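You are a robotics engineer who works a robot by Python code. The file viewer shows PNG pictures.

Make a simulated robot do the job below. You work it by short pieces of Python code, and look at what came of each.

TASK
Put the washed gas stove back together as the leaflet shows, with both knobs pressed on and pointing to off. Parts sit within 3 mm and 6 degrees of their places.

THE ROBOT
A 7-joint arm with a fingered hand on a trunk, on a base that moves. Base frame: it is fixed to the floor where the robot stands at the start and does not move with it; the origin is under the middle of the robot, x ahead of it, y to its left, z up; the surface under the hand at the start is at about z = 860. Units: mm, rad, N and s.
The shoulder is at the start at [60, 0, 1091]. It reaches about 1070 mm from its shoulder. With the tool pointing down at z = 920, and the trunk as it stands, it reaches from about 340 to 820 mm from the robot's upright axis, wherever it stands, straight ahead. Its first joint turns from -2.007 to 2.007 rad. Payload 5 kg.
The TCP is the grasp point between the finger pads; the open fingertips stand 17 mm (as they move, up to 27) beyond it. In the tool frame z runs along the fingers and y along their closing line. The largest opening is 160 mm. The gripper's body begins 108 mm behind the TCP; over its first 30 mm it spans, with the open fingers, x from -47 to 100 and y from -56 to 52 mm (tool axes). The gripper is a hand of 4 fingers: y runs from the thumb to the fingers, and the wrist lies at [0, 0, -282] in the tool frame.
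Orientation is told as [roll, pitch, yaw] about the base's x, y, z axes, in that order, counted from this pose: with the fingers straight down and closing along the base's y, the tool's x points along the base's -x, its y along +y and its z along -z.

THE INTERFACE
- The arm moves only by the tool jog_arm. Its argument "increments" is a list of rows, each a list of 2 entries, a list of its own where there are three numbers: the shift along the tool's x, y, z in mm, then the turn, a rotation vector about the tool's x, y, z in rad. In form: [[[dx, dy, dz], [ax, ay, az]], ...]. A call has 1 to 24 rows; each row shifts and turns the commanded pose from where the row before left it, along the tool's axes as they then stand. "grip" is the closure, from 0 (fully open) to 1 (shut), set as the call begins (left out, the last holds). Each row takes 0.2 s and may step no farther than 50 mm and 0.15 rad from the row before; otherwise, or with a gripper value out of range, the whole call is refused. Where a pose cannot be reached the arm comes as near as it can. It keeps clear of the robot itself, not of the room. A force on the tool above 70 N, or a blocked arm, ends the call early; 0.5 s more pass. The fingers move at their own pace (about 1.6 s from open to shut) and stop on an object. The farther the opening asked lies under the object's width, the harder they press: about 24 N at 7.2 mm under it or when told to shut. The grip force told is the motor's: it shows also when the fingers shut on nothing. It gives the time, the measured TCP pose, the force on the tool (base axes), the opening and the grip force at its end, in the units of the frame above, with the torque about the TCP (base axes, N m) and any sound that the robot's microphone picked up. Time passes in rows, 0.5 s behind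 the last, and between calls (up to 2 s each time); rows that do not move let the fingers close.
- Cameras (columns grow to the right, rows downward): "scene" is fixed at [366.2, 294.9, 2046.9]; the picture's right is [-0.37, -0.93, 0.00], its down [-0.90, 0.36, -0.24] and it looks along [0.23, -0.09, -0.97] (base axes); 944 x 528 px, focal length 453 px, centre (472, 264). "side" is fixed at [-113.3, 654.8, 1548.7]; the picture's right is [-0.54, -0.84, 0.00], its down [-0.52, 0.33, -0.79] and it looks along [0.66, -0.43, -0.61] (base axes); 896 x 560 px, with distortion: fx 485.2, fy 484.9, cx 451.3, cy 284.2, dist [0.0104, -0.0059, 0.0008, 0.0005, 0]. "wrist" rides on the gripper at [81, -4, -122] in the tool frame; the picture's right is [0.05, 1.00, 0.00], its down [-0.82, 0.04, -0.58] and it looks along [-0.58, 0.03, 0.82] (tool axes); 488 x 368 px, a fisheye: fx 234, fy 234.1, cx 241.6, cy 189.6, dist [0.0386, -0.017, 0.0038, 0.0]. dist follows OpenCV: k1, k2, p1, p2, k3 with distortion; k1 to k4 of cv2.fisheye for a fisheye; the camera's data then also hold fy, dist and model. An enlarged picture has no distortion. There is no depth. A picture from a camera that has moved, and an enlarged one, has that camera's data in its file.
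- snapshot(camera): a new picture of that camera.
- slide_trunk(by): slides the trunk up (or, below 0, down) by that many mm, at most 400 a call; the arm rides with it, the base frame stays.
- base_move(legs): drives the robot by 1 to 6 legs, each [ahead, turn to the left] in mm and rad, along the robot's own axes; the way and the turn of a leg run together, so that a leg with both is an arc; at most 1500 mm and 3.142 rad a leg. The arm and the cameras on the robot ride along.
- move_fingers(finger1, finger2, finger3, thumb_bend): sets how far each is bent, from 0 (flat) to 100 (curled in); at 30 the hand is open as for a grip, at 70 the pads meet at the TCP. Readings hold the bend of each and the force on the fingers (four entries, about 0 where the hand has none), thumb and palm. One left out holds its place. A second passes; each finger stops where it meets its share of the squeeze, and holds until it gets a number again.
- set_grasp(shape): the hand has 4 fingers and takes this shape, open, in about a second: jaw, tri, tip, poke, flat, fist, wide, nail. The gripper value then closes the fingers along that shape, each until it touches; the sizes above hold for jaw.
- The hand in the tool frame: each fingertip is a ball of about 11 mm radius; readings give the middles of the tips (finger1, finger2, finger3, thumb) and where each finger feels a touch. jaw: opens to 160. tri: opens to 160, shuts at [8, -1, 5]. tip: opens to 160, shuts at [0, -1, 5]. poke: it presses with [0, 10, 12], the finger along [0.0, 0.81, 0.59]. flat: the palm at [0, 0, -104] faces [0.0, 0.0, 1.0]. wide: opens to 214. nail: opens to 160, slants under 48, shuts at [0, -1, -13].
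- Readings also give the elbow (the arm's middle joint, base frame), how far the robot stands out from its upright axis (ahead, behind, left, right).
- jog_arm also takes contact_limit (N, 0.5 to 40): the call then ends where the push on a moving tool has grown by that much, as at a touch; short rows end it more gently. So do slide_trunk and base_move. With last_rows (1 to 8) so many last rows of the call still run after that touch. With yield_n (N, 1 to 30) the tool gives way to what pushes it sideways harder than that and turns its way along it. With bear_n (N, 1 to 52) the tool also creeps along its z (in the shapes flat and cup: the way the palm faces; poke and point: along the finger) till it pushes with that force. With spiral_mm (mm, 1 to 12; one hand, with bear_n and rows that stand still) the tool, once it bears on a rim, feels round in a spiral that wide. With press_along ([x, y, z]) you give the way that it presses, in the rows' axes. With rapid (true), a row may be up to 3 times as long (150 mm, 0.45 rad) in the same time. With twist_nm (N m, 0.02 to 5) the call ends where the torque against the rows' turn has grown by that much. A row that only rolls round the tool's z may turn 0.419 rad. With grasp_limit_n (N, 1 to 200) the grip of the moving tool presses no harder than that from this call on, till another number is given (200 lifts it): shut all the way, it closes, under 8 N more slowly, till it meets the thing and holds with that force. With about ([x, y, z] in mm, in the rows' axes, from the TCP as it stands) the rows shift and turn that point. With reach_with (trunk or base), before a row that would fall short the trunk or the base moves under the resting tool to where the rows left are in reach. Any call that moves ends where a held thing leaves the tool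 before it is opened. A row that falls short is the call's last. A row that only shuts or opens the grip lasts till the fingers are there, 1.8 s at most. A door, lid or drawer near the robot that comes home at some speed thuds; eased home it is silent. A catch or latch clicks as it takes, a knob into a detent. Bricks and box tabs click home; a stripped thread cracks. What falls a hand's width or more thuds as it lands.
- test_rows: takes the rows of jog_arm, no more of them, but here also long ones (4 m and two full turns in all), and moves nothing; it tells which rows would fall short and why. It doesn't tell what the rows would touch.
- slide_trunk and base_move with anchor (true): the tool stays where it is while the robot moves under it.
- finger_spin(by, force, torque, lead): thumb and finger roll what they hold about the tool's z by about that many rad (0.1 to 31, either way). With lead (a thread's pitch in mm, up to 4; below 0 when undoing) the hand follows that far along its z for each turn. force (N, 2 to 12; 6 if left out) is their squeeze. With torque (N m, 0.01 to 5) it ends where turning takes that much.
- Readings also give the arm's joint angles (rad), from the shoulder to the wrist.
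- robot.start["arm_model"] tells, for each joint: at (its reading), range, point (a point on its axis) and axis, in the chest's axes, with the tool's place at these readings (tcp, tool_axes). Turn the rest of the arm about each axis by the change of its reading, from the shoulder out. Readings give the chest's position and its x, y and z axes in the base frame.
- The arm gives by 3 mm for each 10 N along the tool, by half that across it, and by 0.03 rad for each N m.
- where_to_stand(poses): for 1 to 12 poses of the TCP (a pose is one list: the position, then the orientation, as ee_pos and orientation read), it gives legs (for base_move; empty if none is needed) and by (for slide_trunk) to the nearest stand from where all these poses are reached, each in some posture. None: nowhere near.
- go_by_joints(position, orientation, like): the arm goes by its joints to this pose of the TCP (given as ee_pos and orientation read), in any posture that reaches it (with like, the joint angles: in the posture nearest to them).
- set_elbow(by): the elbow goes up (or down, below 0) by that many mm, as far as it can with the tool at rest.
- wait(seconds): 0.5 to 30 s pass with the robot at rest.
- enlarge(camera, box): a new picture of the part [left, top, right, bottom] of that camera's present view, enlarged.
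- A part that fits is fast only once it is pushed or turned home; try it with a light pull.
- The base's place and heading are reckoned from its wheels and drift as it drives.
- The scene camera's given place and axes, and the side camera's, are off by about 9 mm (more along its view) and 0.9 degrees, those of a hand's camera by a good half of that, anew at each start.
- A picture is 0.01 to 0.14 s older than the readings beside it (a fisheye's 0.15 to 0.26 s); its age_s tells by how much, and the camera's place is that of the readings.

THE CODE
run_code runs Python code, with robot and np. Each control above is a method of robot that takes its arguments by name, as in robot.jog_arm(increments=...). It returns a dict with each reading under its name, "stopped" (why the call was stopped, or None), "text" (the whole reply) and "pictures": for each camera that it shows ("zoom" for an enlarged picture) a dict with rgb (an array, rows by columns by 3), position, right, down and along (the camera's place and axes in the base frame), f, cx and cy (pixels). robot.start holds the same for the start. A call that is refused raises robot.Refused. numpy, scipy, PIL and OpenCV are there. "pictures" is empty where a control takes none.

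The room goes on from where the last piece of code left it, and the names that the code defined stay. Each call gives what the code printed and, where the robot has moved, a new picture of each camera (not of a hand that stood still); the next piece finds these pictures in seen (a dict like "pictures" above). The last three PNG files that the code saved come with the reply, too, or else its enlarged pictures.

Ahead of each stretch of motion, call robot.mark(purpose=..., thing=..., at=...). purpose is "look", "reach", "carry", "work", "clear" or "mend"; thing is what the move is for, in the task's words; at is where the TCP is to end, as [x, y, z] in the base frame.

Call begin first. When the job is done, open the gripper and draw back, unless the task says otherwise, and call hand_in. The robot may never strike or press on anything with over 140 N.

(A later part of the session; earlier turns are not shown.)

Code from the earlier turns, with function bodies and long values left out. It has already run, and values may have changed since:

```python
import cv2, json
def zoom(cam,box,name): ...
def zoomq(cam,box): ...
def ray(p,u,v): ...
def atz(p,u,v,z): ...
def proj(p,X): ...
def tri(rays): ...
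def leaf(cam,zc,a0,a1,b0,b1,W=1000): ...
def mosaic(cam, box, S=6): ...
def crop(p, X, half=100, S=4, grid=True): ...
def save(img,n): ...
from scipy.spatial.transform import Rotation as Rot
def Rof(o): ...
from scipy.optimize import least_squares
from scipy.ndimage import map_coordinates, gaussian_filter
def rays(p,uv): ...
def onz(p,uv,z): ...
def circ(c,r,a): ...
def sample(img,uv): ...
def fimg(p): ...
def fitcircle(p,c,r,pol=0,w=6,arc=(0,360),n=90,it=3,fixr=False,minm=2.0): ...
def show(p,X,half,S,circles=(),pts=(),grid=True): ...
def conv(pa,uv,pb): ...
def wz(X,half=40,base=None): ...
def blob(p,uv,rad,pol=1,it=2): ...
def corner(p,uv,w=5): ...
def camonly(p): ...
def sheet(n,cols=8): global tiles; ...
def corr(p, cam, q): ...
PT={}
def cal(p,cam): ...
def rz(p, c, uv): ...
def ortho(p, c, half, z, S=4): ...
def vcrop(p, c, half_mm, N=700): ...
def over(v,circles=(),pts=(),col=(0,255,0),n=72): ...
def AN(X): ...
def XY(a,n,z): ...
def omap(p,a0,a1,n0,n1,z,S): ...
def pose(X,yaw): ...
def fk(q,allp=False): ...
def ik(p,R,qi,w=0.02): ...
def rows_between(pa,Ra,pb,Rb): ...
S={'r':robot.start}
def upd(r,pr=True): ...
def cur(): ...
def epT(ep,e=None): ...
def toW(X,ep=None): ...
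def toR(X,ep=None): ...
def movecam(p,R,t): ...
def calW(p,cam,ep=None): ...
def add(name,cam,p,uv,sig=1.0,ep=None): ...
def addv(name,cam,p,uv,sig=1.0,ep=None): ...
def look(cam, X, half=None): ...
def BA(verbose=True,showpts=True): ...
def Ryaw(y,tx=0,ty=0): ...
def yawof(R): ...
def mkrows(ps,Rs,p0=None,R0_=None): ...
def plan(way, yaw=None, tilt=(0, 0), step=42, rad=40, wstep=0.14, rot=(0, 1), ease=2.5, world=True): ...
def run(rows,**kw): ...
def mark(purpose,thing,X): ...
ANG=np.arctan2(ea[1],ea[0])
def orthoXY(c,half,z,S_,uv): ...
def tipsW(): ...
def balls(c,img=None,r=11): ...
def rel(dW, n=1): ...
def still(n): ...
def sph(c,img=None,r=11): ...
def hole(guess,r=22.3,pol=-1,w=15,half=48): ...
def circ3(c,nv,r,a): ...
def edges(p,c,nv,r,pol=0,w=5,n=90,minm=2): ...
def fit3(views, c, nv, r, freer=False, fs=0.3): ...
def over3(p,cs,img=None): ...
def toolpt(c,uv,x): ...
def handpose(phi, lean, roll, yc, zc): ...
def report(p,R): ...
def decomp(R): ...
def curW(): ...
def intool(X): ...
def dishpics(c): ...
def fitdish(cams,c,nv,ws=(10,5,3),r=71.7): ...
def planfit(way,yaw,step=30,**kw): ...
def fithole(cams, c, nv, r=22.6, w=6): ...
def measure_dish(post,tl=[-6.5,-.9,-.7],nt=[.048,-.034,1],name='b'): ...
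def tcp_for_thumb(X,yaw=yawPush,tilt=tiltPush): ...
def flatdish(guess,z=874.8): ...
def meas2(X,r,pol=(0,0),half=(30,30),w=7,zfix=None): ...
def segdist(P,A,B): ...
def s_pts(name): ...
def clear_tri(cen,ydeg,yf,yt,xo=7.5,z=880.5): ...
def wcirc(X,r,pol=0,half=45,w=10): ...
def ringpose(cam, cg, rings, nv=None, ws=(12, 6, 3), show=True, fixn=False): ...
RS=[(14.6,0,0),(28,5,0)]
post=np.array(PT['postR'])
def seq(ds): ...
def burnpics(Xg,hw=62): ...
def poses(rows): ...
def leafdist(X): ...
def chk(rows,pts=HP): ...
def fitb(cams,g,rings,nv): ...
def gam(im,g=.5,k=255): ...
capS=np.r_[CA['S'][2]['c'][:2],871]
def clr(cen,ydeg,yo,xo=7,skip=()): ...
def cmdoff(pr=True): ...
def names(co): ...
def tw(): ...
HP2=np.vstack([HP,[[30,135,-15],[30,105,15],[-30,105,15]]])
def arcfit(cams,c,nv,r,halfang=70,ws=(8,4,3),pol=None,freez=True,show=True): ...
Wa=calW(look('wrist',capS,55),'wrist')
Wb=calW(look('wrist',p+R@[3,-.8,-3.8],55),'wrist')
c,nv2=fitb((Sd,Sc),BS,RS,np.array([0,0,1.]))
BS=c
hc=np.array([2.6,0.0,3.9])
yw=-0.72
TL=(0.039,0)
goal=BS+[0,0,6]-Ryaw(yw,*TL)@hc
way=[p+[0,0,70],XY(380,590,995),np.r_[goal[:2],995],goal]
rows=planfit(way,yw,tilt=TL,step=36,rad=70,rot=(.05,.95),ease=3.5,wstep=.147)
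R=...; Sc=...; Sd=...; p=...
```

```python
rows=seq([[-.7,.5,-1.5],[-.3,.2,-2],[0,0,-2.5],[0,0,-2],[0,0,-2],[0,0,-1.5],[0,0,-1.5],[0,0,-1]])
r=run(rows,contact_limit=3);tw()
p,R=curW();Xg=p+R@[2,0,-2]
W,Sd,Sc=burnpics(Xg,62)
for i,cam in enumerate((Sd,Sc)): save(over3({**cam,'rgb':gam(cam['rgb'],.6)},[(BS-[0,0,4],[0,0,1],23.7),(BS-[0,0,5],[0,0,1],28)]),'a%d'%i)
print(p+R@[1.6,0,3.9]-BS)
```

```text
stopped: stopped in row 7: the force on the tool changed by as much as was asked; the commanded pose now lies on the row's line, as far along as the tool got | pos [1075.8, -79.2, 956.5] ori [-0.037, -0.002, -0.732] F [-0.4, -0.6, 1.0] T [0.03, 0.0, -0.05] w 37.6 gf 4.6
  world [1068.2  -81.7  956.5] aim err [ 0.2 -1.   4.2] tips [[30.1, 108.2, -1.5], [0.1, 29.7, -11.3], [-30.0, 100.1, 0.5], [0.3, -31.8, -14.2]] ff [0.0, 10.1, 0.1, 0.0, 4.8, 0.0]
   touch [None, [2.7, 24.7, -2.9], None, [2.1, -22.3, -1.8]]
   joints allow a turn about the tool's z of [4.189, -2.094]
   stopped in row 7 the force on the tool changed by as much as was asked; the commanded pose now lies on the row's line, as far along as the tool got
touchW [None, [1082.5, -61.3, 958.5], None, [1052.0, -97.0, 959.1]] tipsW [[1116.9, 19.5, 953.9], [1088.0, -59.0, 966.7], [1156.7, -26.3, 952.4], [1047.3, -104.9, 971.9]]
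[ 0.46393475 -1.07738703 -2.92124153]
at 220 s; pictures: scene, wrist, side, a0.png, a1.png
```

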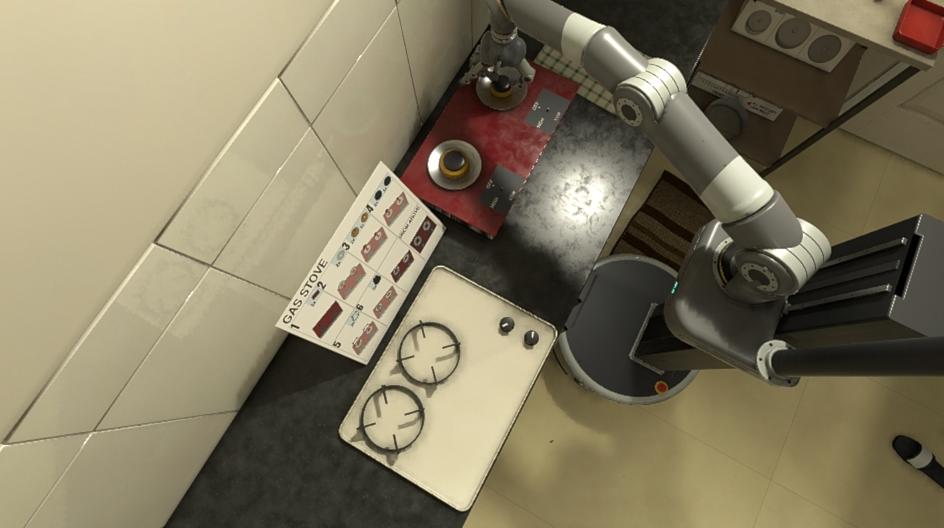

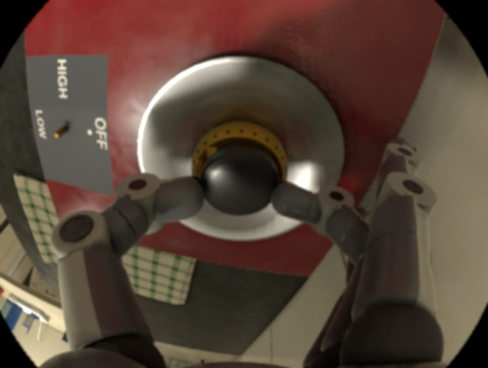

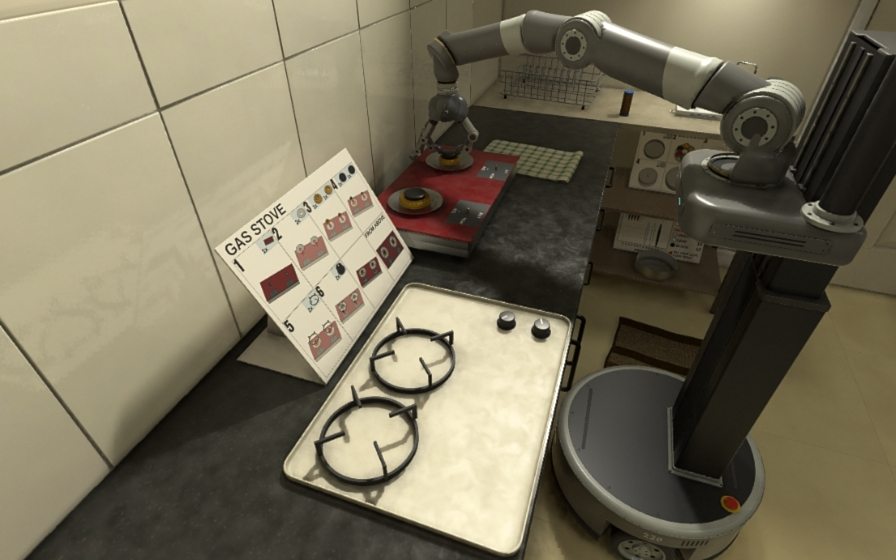

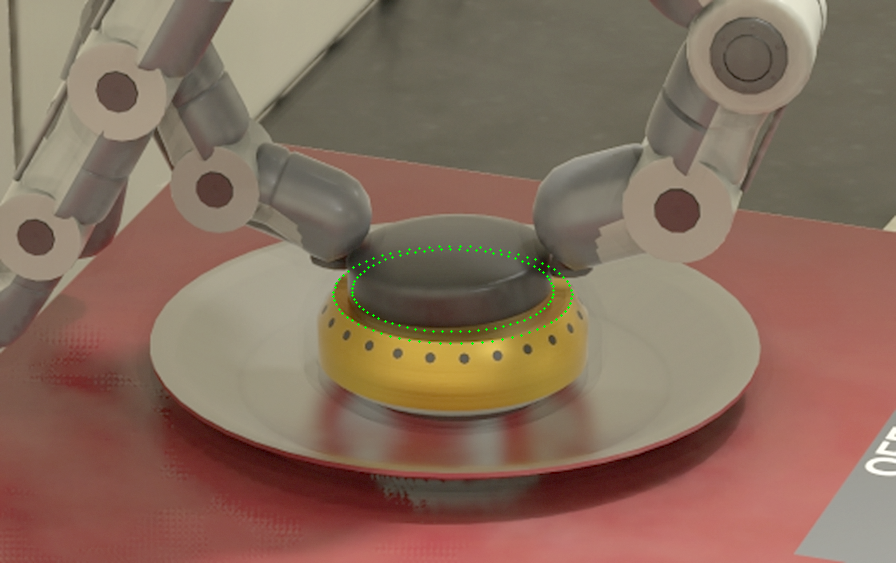

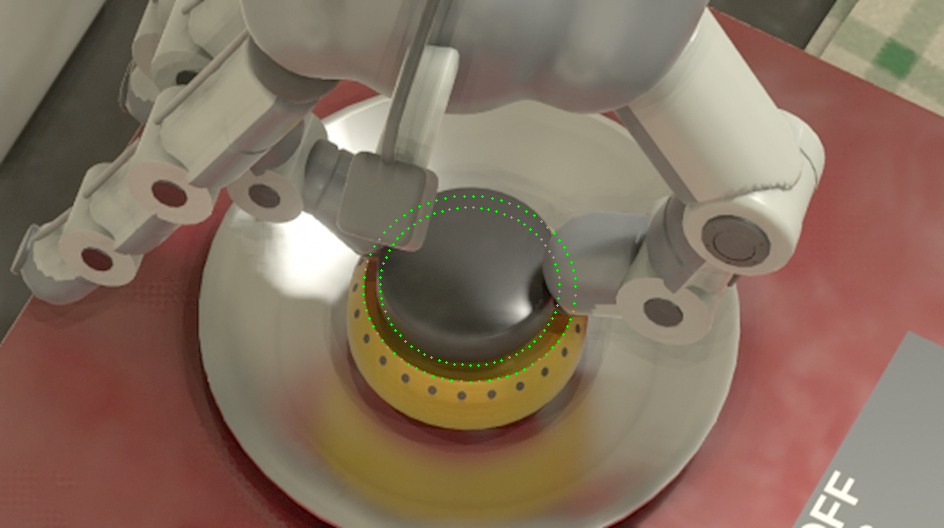

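```python
print({k:np.round(AN(PT[k]),1).tolist()+[round(PT[k][2],1)] for k in PT if k.startswith('s1') or k.startswith('s2')})
X=XY(-2,597,885)
A=calW(look('side',X,60),'side');B=calW(look('scene',X,42),'scene');save(gam(A['rgb'],.6),'a');save(gam(B['rgb'],.6),'b')
X=XY(-2-55,597-55,890)
A2=calW(look('side',X,26),'side');save(gam(A2['rgb'],.6),'c')
```

```text
{'s1t0': [24.5, 623.9, np.float64(909.5)], 's1t1': [-26.8, 623.7, np.float64(909.5)], 's1t2': [24.3, 572.7, np.float64(909.5)], 's1t3': [-27.3, 572.6, np.float64(909.4)], 's2t0': [-157.3, 625.1, np.float64(909.5)], 's2t1': [-208.5, 624.9, np.float64(909.5)], 's2t2': [-157.8, 573.4, np.float64(909.5)], 's2t3': [-209.2, 573.7, np.float64(909.4)]}
at 220 s; pictures: a.png, b.png, c.png
```

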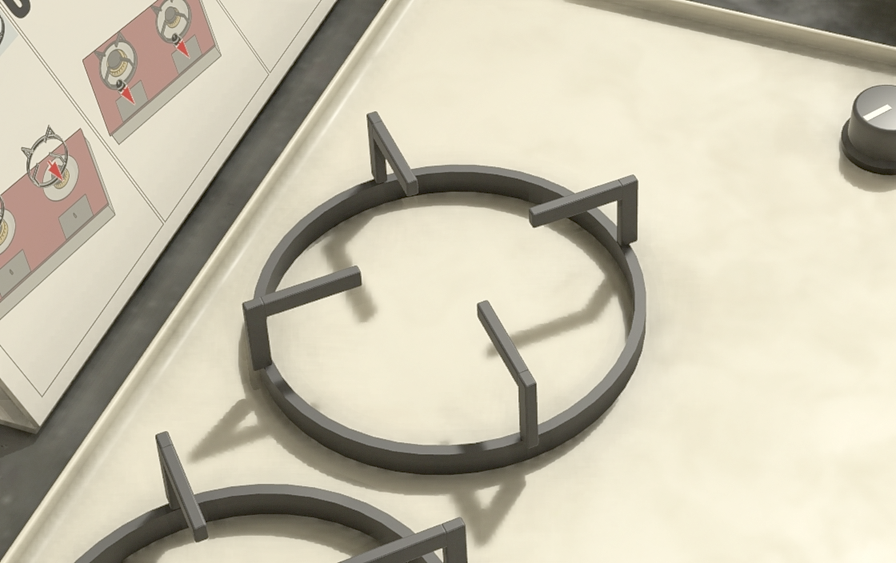

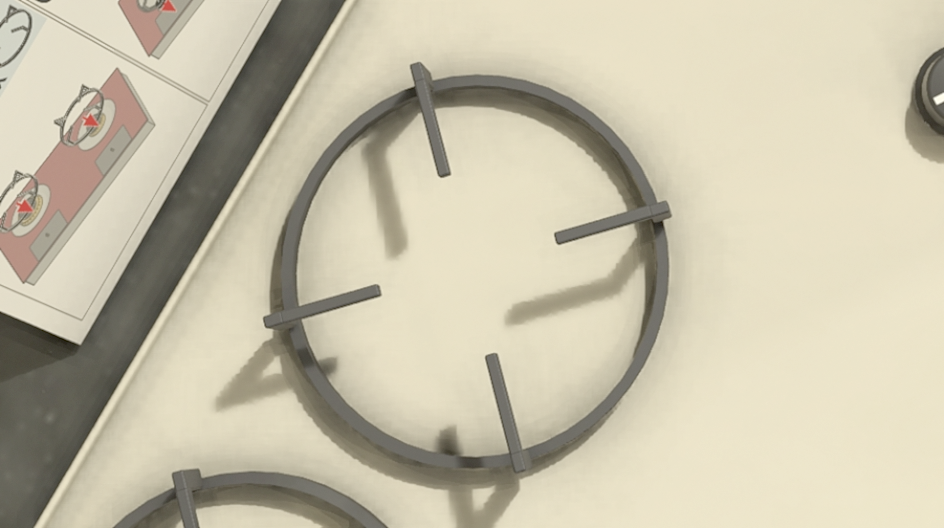

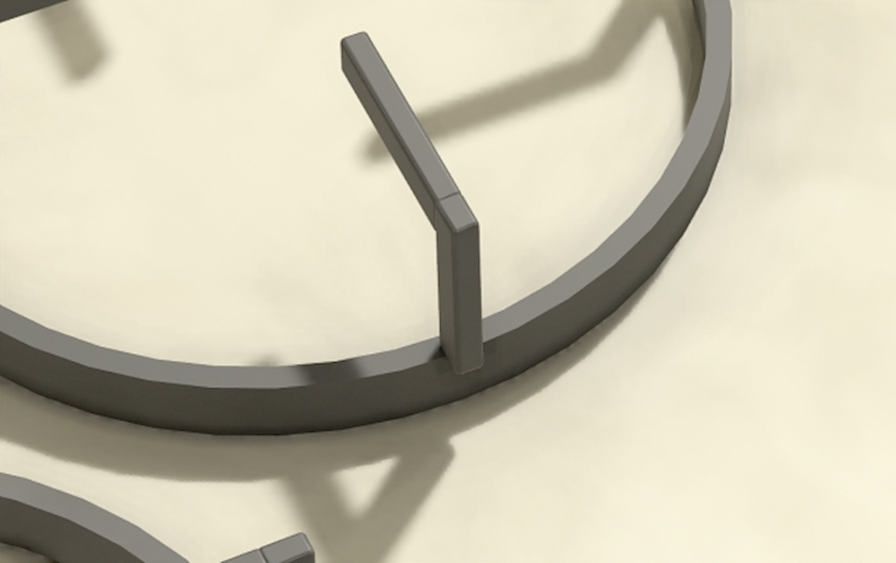

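```python
SUP=dict(ro=78.4,ri=73.4,h=12.,rp=83.,rq=74.,rt=36.5,H=46.,hp=6.,t=2.5,zb=10.)
def supmodel(M=SUP):
    # returns faces (list of polygons) and edge segments in the part's frame (origin: centre of ring's bottom; x along a prong)
    faces=[];segs=[]
    a=np.linspace(0,2*np.pi,49)
    def pt(r,k,z):return [r*np.cos(a[k]),r*np.sin(a[k]),z]
    for k in range(48):
        for (r1,z1,r2,z2) in ((M['ro'],0,M['ro'],M['h']),(M['ri'],0,M['ri'],M['h']),(M['ri'],M['h'],M['ro'],M['h']),(M['ri'],0,M['ro'],0)):
            faces.append([pt(r1,k,z1),pt(r1,k+1,z1),pt(r2,k+1,z2),pt(r2,k,z2)])
        for r1 in (M['ro'],M['ri']):
            for z in (0,M['h']): segs.append([pt(r1,k,z),pt(r1,k+1,z)])
    for q in range(4):
        Q=Rot.from_rotvec([0,0,q*np.pi/2]).as_matrix()
        for (x0,x1,z0,z1) in ((M['rq'],M['rp'],M['zb'],M['H']),(M['rt'],M['rp'],M['H']-M['hp'],M['H'])):
            V=np.array([[x,y,z] for x in (x0,x1) for y in (-M['t'],M['t']) for z in (z0,z1)])@Q.T
            for f in ((0,1,3,2),(4,5,7,6),(0,1,5,4),(2,3,7,6),(0,2,6,4),(1,3,7,5)): faces.append(V[list(f)])
            for i in range(8):
                for b in (1,2,4):
                    if not i&b: segs.append(V[[i,i|b]])
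    return np.array(faces,float),np.array(segs,float)
def segpts(segs,ref):
    L=np.linalg.norm(ref[:,1]-ref[:,0],axis=1);idx=[];tt=[]
    for i,l in enumerate(L):
        n=max(1,int(l/3.5))
        for k in range(n): idx.append(i);tt.append((k+.5)/n)
    idx=np.array(idx);tt=np.array(tt)[:,None]
    return segs[idx,0]*(1-tt)+segs[idx,1]*tt,segs[idx,1]-segs[idx,0]
SREF=supmodel()[1]
def fitsup(cams,c,Rm,ws=(10,5,3),free=(),flat=False,M=None,name='a',fixz=False,occ=None):
    M=dict(SUP if M is None else M);c=np.array(c,float)
    for w_ in ws:
        faces,segs=supmodel(M);X,Dv=segpts(segs,SREF);V=[]
        for P in cams:
            img=fimg(P);H_,W_=img.shape[:2];mask=np.zeros((H_,W_),np.uint8)
            for f in proj(P,faces@Rm.T+c): cv2.fillConvexPoly(mask,np.round(f*16).astype(np.int32),1,shift=4)
            uv=proj(P,X@Rm.T+c);tg=proj(P,(X+Dv*.01)@Rm.T+c)-uv;nr=np.stack([tg[:,1],-tg[:,0]],1);nr/=np.linalg.norm(nr,axis=1)[:,None]+1e-12
            ins=(uv>w_+3).all(1)&(uv[:,0]<W_-w_-3)&(uv[:,1]<H_-w_-3)
            def mk(q):q=np.clip(np.round(q).astype(int),0,[W_-1,H_-1]);return mask[q[:,1],q[:,0]]
            m1,m2=mk(uv+2.2*nr),mk(uv-2.2*nr);ok=ins&(m1!=m2);nr=nr*np.where(m1>0,-1,1)[:,None]
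            I=np.where(ok)[0];s=np.arange(-w_,w_+.01,.25)
            v=sample(img,uv[I][:,None]+s[None,:,None]*nr[I][:,None]);v=np.sqrt(np.maximum(v,0))*12
            g=np.linalg.norm(np.gradient(gaussian_filter(v,(0,2,0)),axis=1)*4,axis=2)/1.732
            i=g.argmax(1);k=(i>0)&(i<len(s)-1)&(g.max(1)>2)
            V.append((P,I[k],(uv[I]+s[i][:,None]*nr[I])[k],nr[I][k],np.linalg.norm(c-P['position'])/P['f']))
        def unpack(q):
            M2=dict(M)
            for j,k in enumerate(free): M2[k]=q[6+j]
            rv=np.array([0,0,q[5]]) if flat else q[3:6]
            return c+q[:3]*[1,1,0 if fixz else 1],Rot.from_rotvec(rv/80).as_matrix()@Rm,M2
        def f(q):
            c2,R2,M2=unpack(q);X2=segpts(supmodel(M2)[1],SREF)[0] if free else X
            return np.concatenate([((proj(P,X2[I]@R2.T+c2)-e)*n_).sum(1)*sc for P,I,e,n_,sc in V]+[q[:6]*.01])
        s_=least_squares(f,np.r_[np.zeros(6),[M[k] for k in free]],loss='cauchy',f_scale=.12+.04*w_)
        c,Rm,M=unpack(s_.x)
    ang=np.degrees(np.arctan2(Rm[1,0],Rm[0,0])-ANG)
    print('sup',c.round(1),'AN',AN(c).round(1),'ang',round(ang%360,2),'n',Rm[:,2].round(3),'e',np.median(np.abs(s_.fun)).round(2),[len(v[1]) for v in V],{k:round(M[k],1) for k in free})
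    X=segpts(supmodel(M)[1],SREF)[0]
    for j,(P,I,e,n_,sc) in enumerate(V):
        im=gam(P['rgb'],.6)
        for q in proj(P,X[I]@Rm.T+c): cv2.circle(im,(int(round(q[0])),int(round(q[1]))),1,(0,255,0),-1)
        if name: save(im,name+str(j))
    return c,Rm,M
Rz=lambda a:Rot.from_rotvec([0,0,a]).as_matrix()
cS1,RS1,M=fitsup((A,B),XY(-2.3,596.5,863.5),Rz(ANG+np.radians(135)),flat=True,ws=(8,5,3),name=None)
cS1,RS1,M=fitsup((A,B),cS1,RS1,flat=True,ws=(5,3,3),free=('ro','ri','h','rp','rq','rt','H','hp','t'))
X=XY(-184,597,885)
A3=calW(look('side',X,70),'side');B3=calW(look('scene',X,45),'scene')
cS2,RS2,_=fitsup((A3,B3),XY(-184,597.5,863.5),Rz(ANG+np.radians(135)),flat=True,ws=(8,5,3),M=M,name=None)
```

```text
sup [463.  376.4 863.1] AN [ -2.2 596.7] ang 134.67 n [0. 0. 1.] e 0.52 [325, 536] {}
sup [463.1 376.6 864.1] AN [ -2.3 596.9] ang 134.68 n [0. 0. 1.] e 0.2 [329, 545] {'ro': np.float64(79.1), 'ri': np.float64(74.5), 'h': np.float64(11.5), 'rp': np.float64(82.8), 'rq': np.float64(75.3), 'rt': np.float64(36.3), 'H': np.float64(45.1), 'hp': np.float64(6.4), 't': np.float64(2.4)}
sup [349.5 518.9 864.4] AN [-184.4  597.8] ang 134.71 n [0. 0. 1.] e 0.21 [355, 456] {}
at 220 s; pictures: a0.png, a1.png
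```

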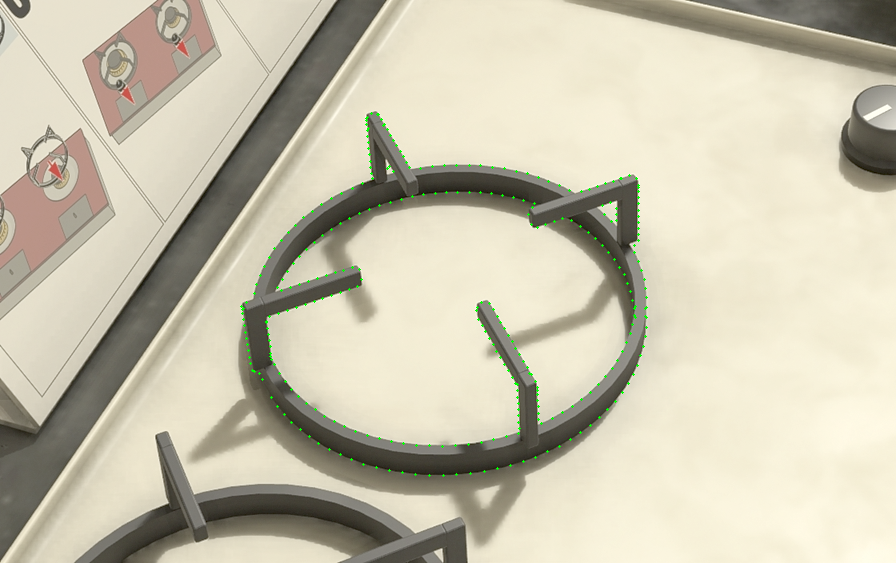

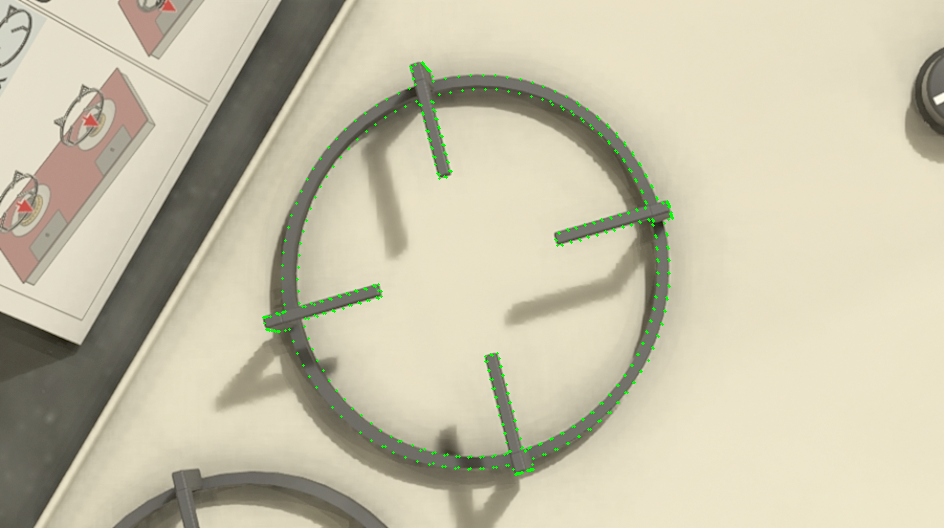

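```python
SUP.update(ro=79.2,ri=74.4,h=11.7,rp=82.9,rq=75.2,rt=36.3,H=45.5,hp=6.5,t=2.45)
p,R=curW()
mark('clear','small burner cap',p+[0,0,42])
r=run(seq([[0,0,0],[0,0,2],[0,0,6],[0,0,12],[0,0,13],[0,0,9]]),grip=0.715)
yw=np.radians(134.7)+ANG-np.pi/2; TL=(-0.035,0); Rg=Ryaw(yw,*TL)
top=np.r_[cS1[:2],909.2]
gS=top-Rg@[0,-1.2,-6]
hov=gS+[0,0,32]
mark('reach','pan support',gS)
r=robot.set_grasp(shape='wide');S['r']=r;print(r['fingertips'],r['bend'],r['gripper_width'])
rows=planfit([XY(420,640,1010),np.r_[hov[:2],1000],hov],yw,tilt=TL,step=40,rad=80,rot=(.03,.8),ease=2.5)
HPW=np.array([[x,y,z] for x in (-42,42) for y,z in ((125,0),(115,17),(105,-50),(55,-110))]+[[0,-128,0],[0,-115,17],[0,-115,-50],[100,0,-122],[50,-55,-110],[-50,-55,-110]],float)
chk(rows,HPW);print([(AN(q[0]).round().astype(int).tolist(),round(q[0][2])) for q in poses(rows)])
```

```text
stopped: None | pos [1076.6, -77.7, 998.4] ori [-0.039, -0.001, -0.733] F [-0.3, -0.6, 0.3] T [-0.02, 0.02, -0.05] w 47.1 gf 0.0
  world [1069.   -80.2  998.4] aim err [ 0.8  1.5 -0.1] tips [[29.4, 117.6, -9.1], [0.6, 33.1, -12.1], [-29.4, 123.1, -12.5], [-0.3, -36.3, -13.5]] ff [0.1, 0.0, 0.1, 0.1, 0.0, 0.0]
   joints allow a turn about the tool's z of [4.189, -2.094]
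[[29.5, 118.9, -12.5], [-0.2, 112.8, -8.7], [-30.5, 115.7, -7.8], [-0.8, -117.9, -13.3]] [8.0, 12.0, 7.0, 0.0] 200.6
rows 23 step 40.0
leaflet 42.9 wall 38.4
[([722, 776], 999), ([698, 766], 1000), ([663, 750], 1001), ([628, 734], 1002), ([593, 718], 1003), ([557, 702], 1005), ([522, 686], 1006), ([487, 670], 1007), ([451, 656], 1008), ([414, 645], 1009), ([376, 637], 1009), ([338, 632], 1008), ([300, 628], 1007), ([261, 624], 1006), ([223, 620], 1005), ([184, 617], 1004), ([146, 613], 1004), ([107, 609], 1003), ([69, 605], 1002), ([31, 601], 995), ([1, 598], 973), ([-3, 598], 948), ([-3, 598], 935)]
at 224 s; pictures: scene, wrist, side
```

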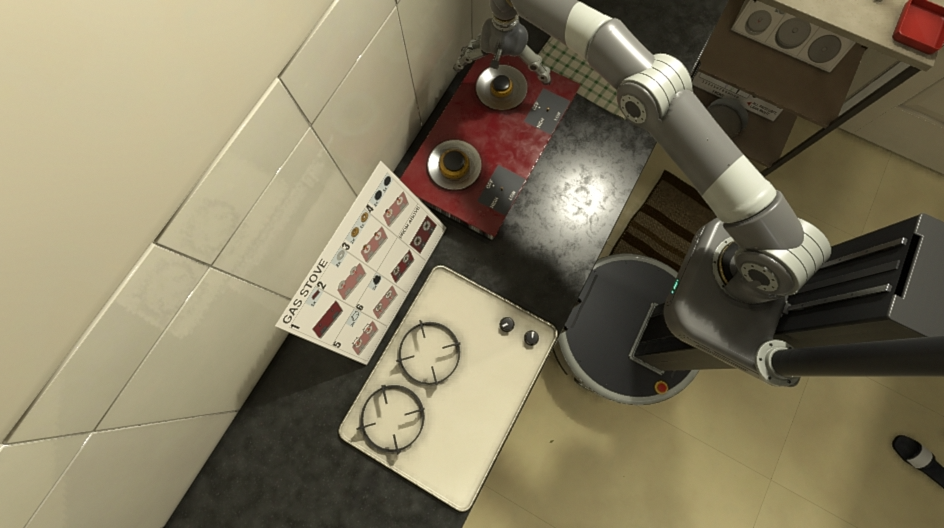

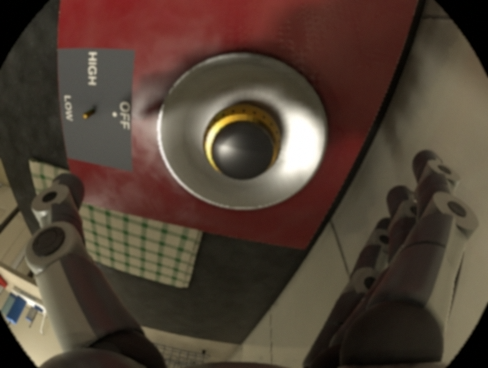

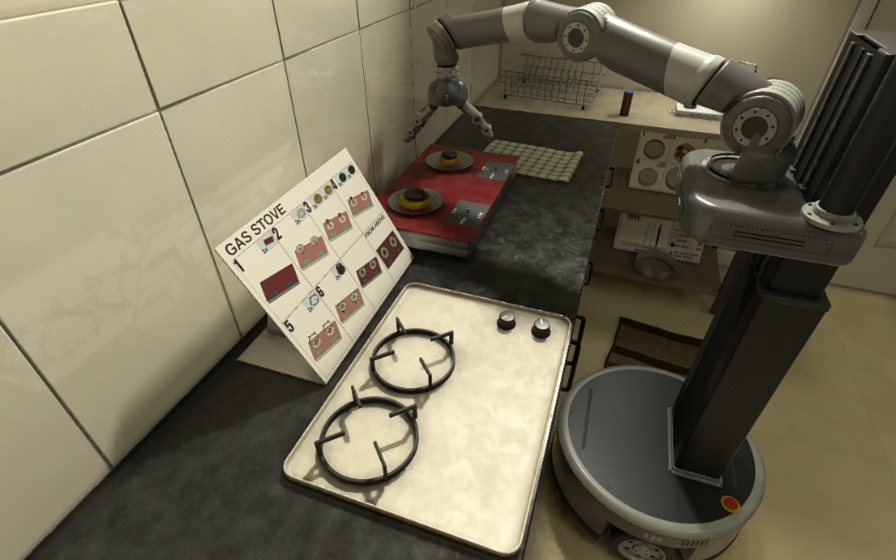

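```python
r=run(rows,grip=0.15);print(r['bend']);tw()
p,R=curW()
Sd=calW(look('side',p,75),'side');save(Sd['rgb'],'b')
W=calW(look('wrist',top,150),'wrist')
cw,Rw,_=fitsup((W,),cS1,RS1,flat=True,fixz=True,ws=(6,4,3));print(intool(np.r_[cw[:2],909.2]),intool(top))
Sd=calW(look('side',BS,20),'side');Sc=calW(look('scene',BS,20),'scene')
save(np.hstack([over3({**cam,'rgb':gam(cam['rgb'],.6)},[(BS-[0,0,4],[0,0,1],23.7),(BS-[0,0,5],[0,0,1],28)])[20:508,200:720] for cam in (Sd,Sc)]),'c')
```

```text
stopped: None | pos [472.4, 387.1, 936.5] ori [0.033, 0.001, -0.124] F [0.5, 0.4, -0.2] T [0.04, -0.04, -0.03] w 180.4 gf 0.1
  world [459.5 377.6 936.5] aim err [-3.8 -0.3  1.3] tips [[30.2, 102.1, -1.7], [0.2, 101.8, -1.4], [-29.4, 100.4, -0.2], [0.3, -103.8, -2.4]] ff [0.0, 0.1, 0.0, 0.0, 0.1, 0.0]
   joints allow a turn about the tool's z of [4.189, -2.967]
[22.0, 22.0, 22.0, 16.0]
touchW [] tipsW [[440.9, 482.4, 941.6], [470.7, 478.7, 941.3], [499.9, 474.0, 940.0], [447.5, 274.5, 935.5]]
sup [462.4 376.1 864.1] AN [ -2.4 596.1] ang 134.96 n [0. 0. 1.] e 0.42 [429] {}
[-3.12073479 -2.05172688 27.24403124] [-3.7376021  -1.55304577 27.25987649]
at 231 s; pictures: scene, wrist, side, b.png, a0.png, c.png
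```

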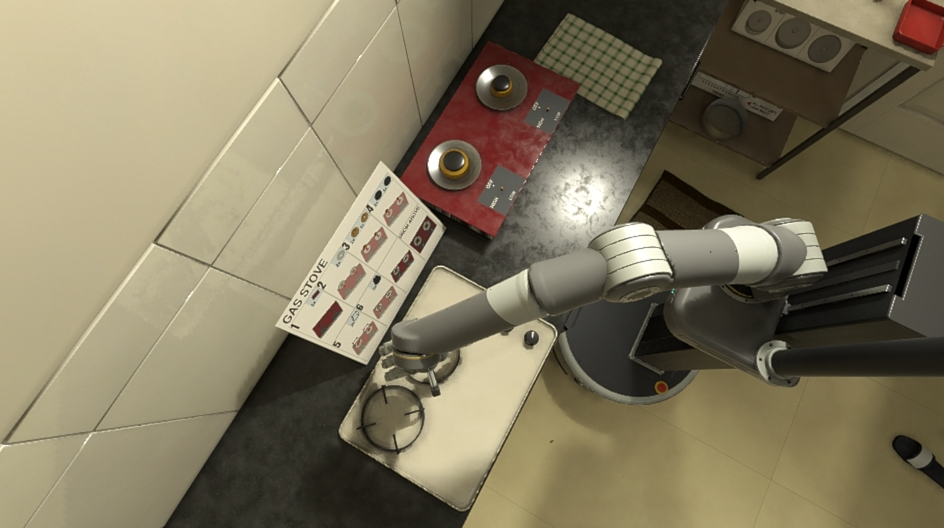

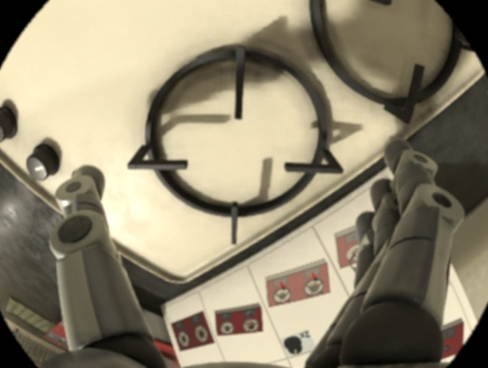

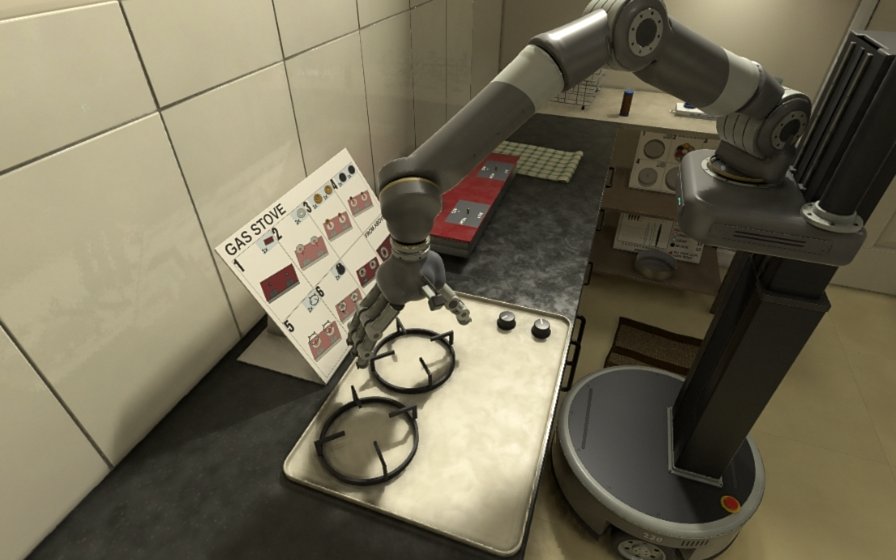

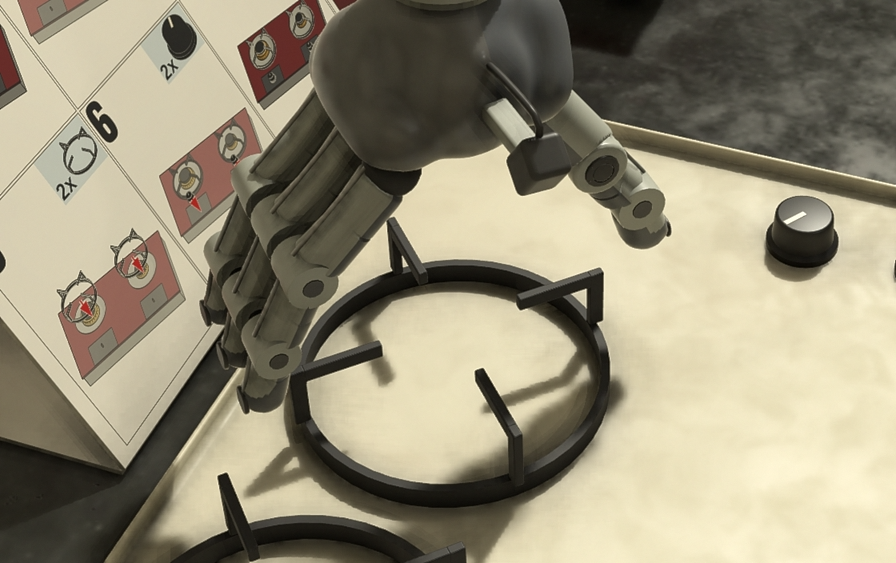

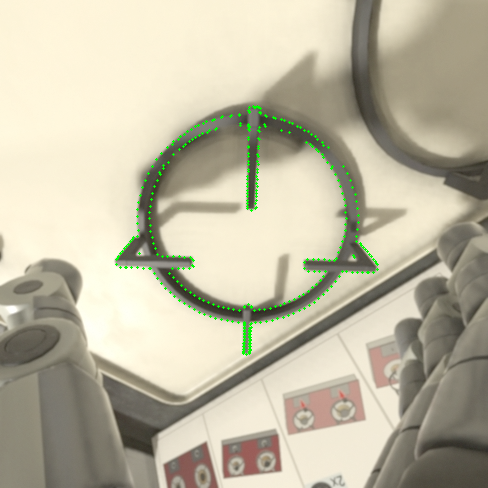

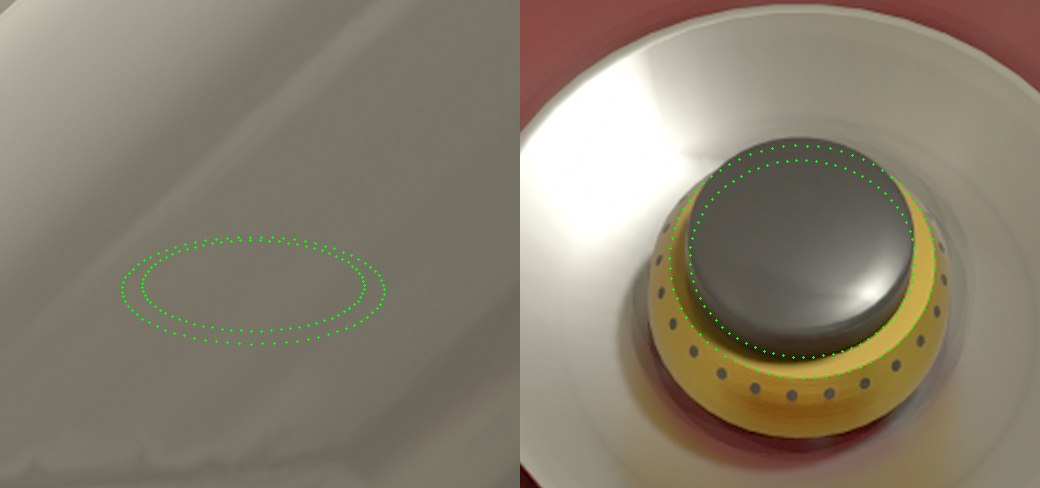

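```python
off=cmdoff();print(off)
p,R=curW()
top=np.r_[(cS1[:2]+cw[:2])/2,909.2]
gS=top-R@[0,-1.2,-7.5]
d=gS-p-off*.8;print(d)
r=run(seq([d*[.4,.4,.14],d*[.4,.4,.26],d*[.2,.2,.28],d*[0,0,.21],d*[0,0,.11]]),contact_limit=6);tw()
print(intool(top))
p,R=curW()
W=calW(look('wrist',top,150),'wrist')
cw,Rw,_=fitsup((W,),cS1,RS1,flat=True,fixz=True,ws=(6,4,3));print(intool(np.r_[cw[:2],909.2]))
Sd=calW(look('side',p,75),'side');save(Sd['rgb'],'b')
```

```text
[[ 1.9 -0.   0.4]
 [ 2.2 -0.   0.7]
 [ 3.  -0.   1. ]
 [ 2.7 -0.1 -0.5]]
[ 2.47905652 -0.0562121   0.42162759]
[  1.45083882   0.20510904 -35.09362215]
stopped: None | pos [474.2, 387.6, 900.5] ori [0.033, 0.001, -0.124] F [-0.8, 0.1, 0.0] T [-0.02, -0.01, -0.03] w 180.4 gf 0.2
  world [461.3 378.2 900.5] aim err [ 0.3  0.3 -0.9] tips [[30.2, 102.1, -1.7], [0.2, 101.8, -1.4], [-29.4, 100.4, -0.2], [0.3, -103.8, -2.4]] ff [0.0, 0.0, 0.0, 0.1, 0.0, 0.0]
   joints allow a turn about the tool's z of [4.014, -2.967]
touchW [] tipsW [[442.7, 482.9, 905.6], [472.5, 479.2, 905.3], [501.7, 474.6, 904.0], [449.3, 275.0, 899.5]]
[-1.66883123 -1.33305745 -8.75042027]
sup [463.4 375.9 864.1] AN [ -1.6 596.7] ang 134.9 n [0. 0. 1.] e 0.61 [426] {}
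[-2.38845316 -1.68677248 -8.76281711]
at 233 s; pictures: scene, wrist, side, a0.png, b.png
```

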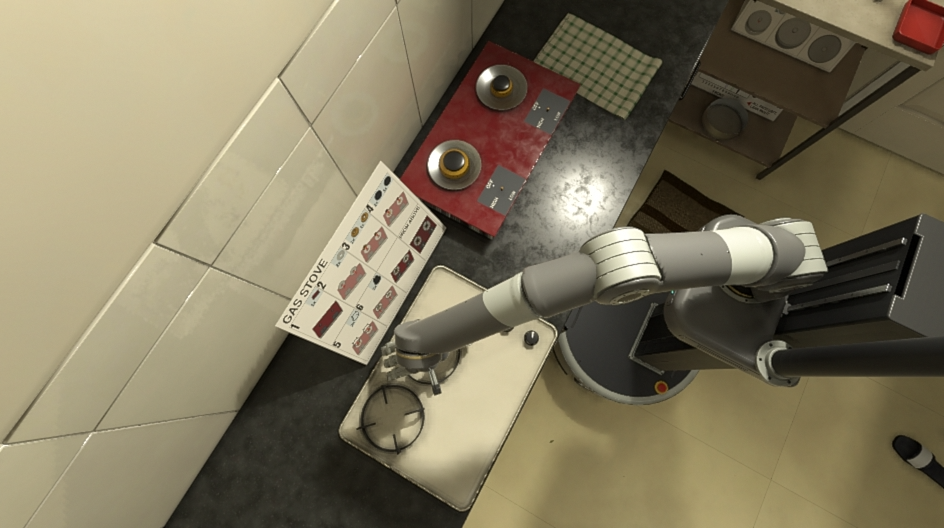

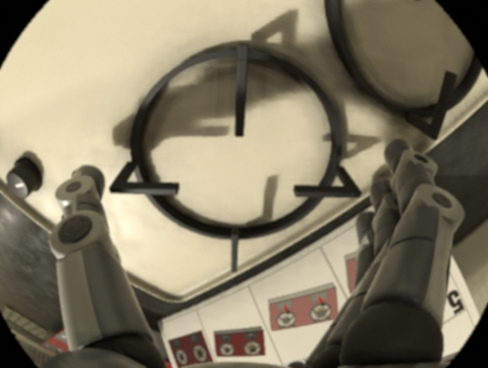

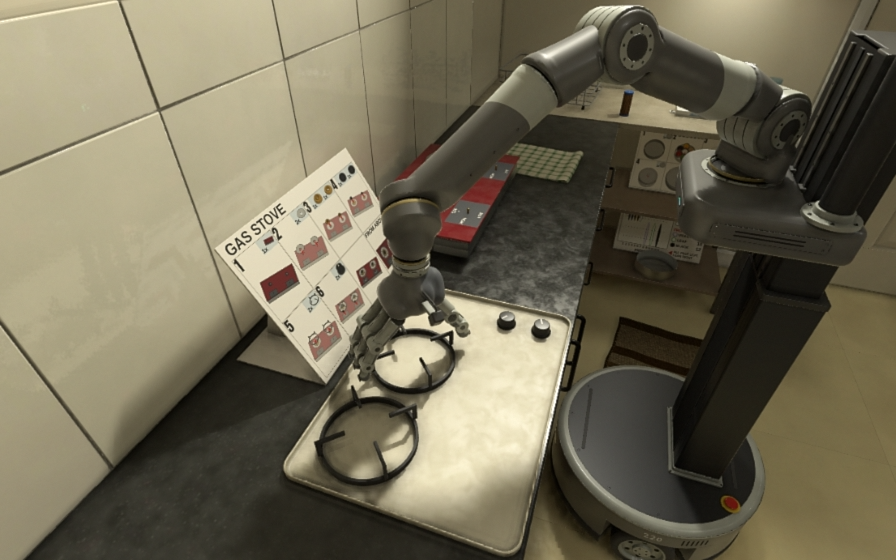

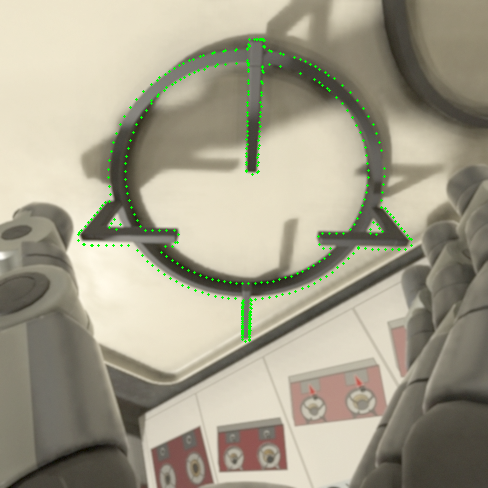

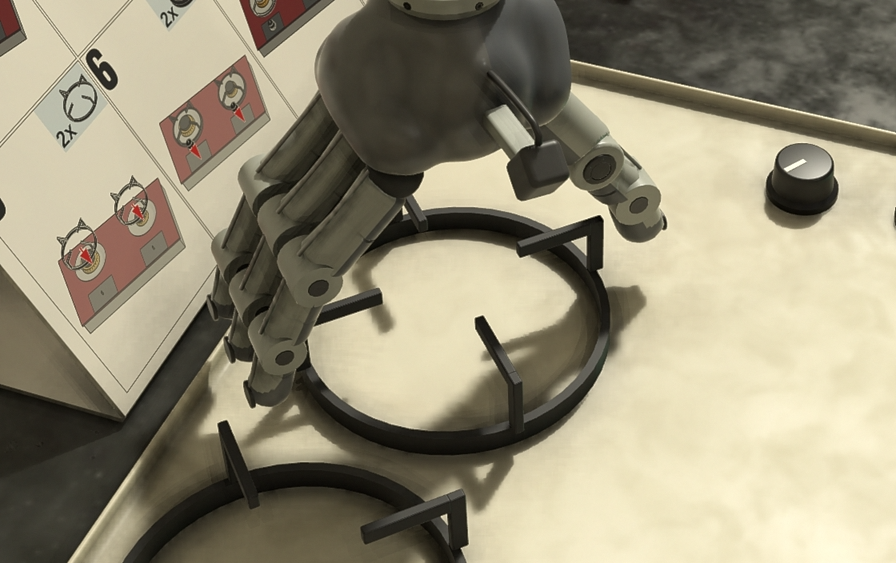

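```python
p,R=curW()
ims=[]
for sgn in (-1,1):
    X=p+R@[0,sgn*88,-4]
    Wz=calW(look('wrist',X,32),'wrist');im=gam(Wz['rgb'],.6)
    faces,segs=supmodel()
    Xs=segpts(segs,SREF)[0]
    for sg in segs[192:]:
        q=proj(Wz,sg@RS1.T+cS1)
        if np.abs(q).max()<3000: cv2.line(im,tuple(np.round(q[0]).astype(int)),tuple(np.round(q[1]).astype(int)),(0,255,0),1)
    tip=np.array(S['r']['fingertips'][3 if sgn<0 else 1]);q=proj(Wz,p+R@tip);rr=(11 if sgn<0 else 9.5)*Wz['f']/np.linalg.norm(p+R@tip-Wz['position'])
    cv2.circle(im,(int(q[0]),int(q[1])),int(rr),(255,0,255),1)
    ims.append(im)
save(np.hstack(ims),'a');print(intool(np.r_[cS1[:2],909.2]))
```

```text
[-1.97726488 -1.0837169  -8.74249764]
at 233 s; pictures: a.png
```

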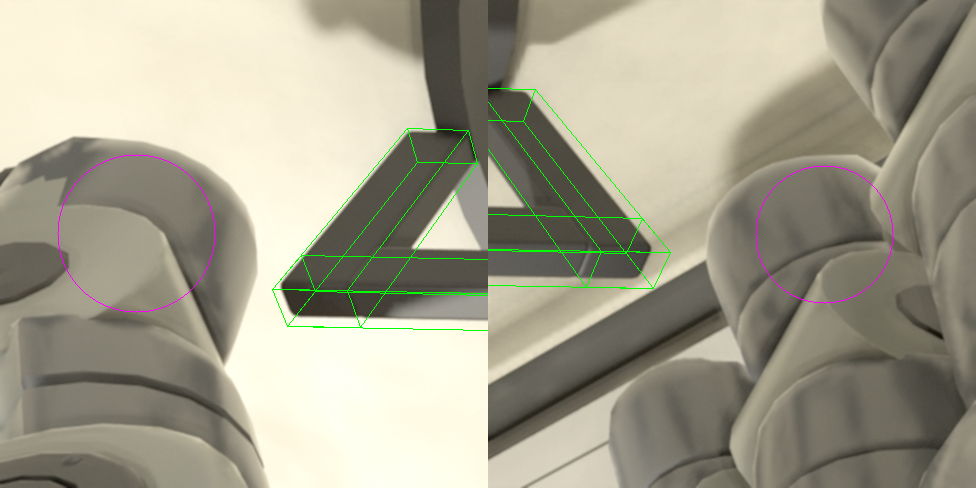

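```python
r=run(seq([R@[-1.6,0,-0.6]]))
print(intool(np.r_[cS1[:2],909.2]))
if abs(intool(np.r_[cS1[:2],909.2])[0])<1.2:
    r=run(still(6),grip=0.30,grasp_limit_n=14);tw();print(r['bend'])
p,R=curW()
Sd=calW(look('side',p,75),'side');save(Sd['rgb'],'b')
```

```text
stopped: None | pos [477.1, 386.8, 901.1] ori [0.035, 0.002, -0.125] F [0.3, -0.8, 0.2] T [0.01, 0.0, 0.04] w 180.4 gf 0.0
  world [464.2 377.4 901.1] aim err [ 1.3 -0.6  0. ] tips [[30.2, 102.1, -1.7], [0.2, 101.8, -1.4], [-29.4, 100.4, -0.2], [0.3, -103.8, -2.4]] ff [0.0, 0.1, 0.0, 0.1, 0.0, 0.1]
   joints allow a turn about the tool's z of [4.014, -2.967]
[ 1.00597457 -0.6534425  -8.12584664]
stopped: stopped in row 1: the held thing left the tool; the commanded pose is now the measured one | pos [476.4, 386.4, 902.8] ori [0.026, 0.002, -0.123] F [-0.2, -0.2, 4.6] T [-0.5, 0.08, 0.01] w 155.0 gf 13.8
  world [463.5 377.  902.8] aim err [-0.7 -0.4  1.7] tips [[30.2, 73.1, 10.1], [-0.3, 94.8, 3.9], [-29.7, 73.5, 9.8], [0.2, -95.5, 3.4]] ff [0.0, 10.6, 0.1, 0.1, 12.5, 0.0]
   mean force [-0.05, 0.08, 0.16]
   touch [None, [-0.1, 84.8, -5.4], None, [-0.5, -80.4, -9.0]]
   joints allow a turn about the tool's z of [4.014, -2.967]
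   stopped in row 1 the held thing left the tool; the commanded pose is now the measured one
touchW [None, [473.0, 461.1, 910.4], None, [455.0, 296.8, 909.7]] tipsW [[441.6, 453.2, 894.7], [474.3, 471.2, 901.4], [501.2, 446.9, 894.9], [452.6, 282.2, 896.9]]
[38.0, 28.0, 38.0, 30.0]
at 235 s; pictures: scene, wrist, side, b.png
```

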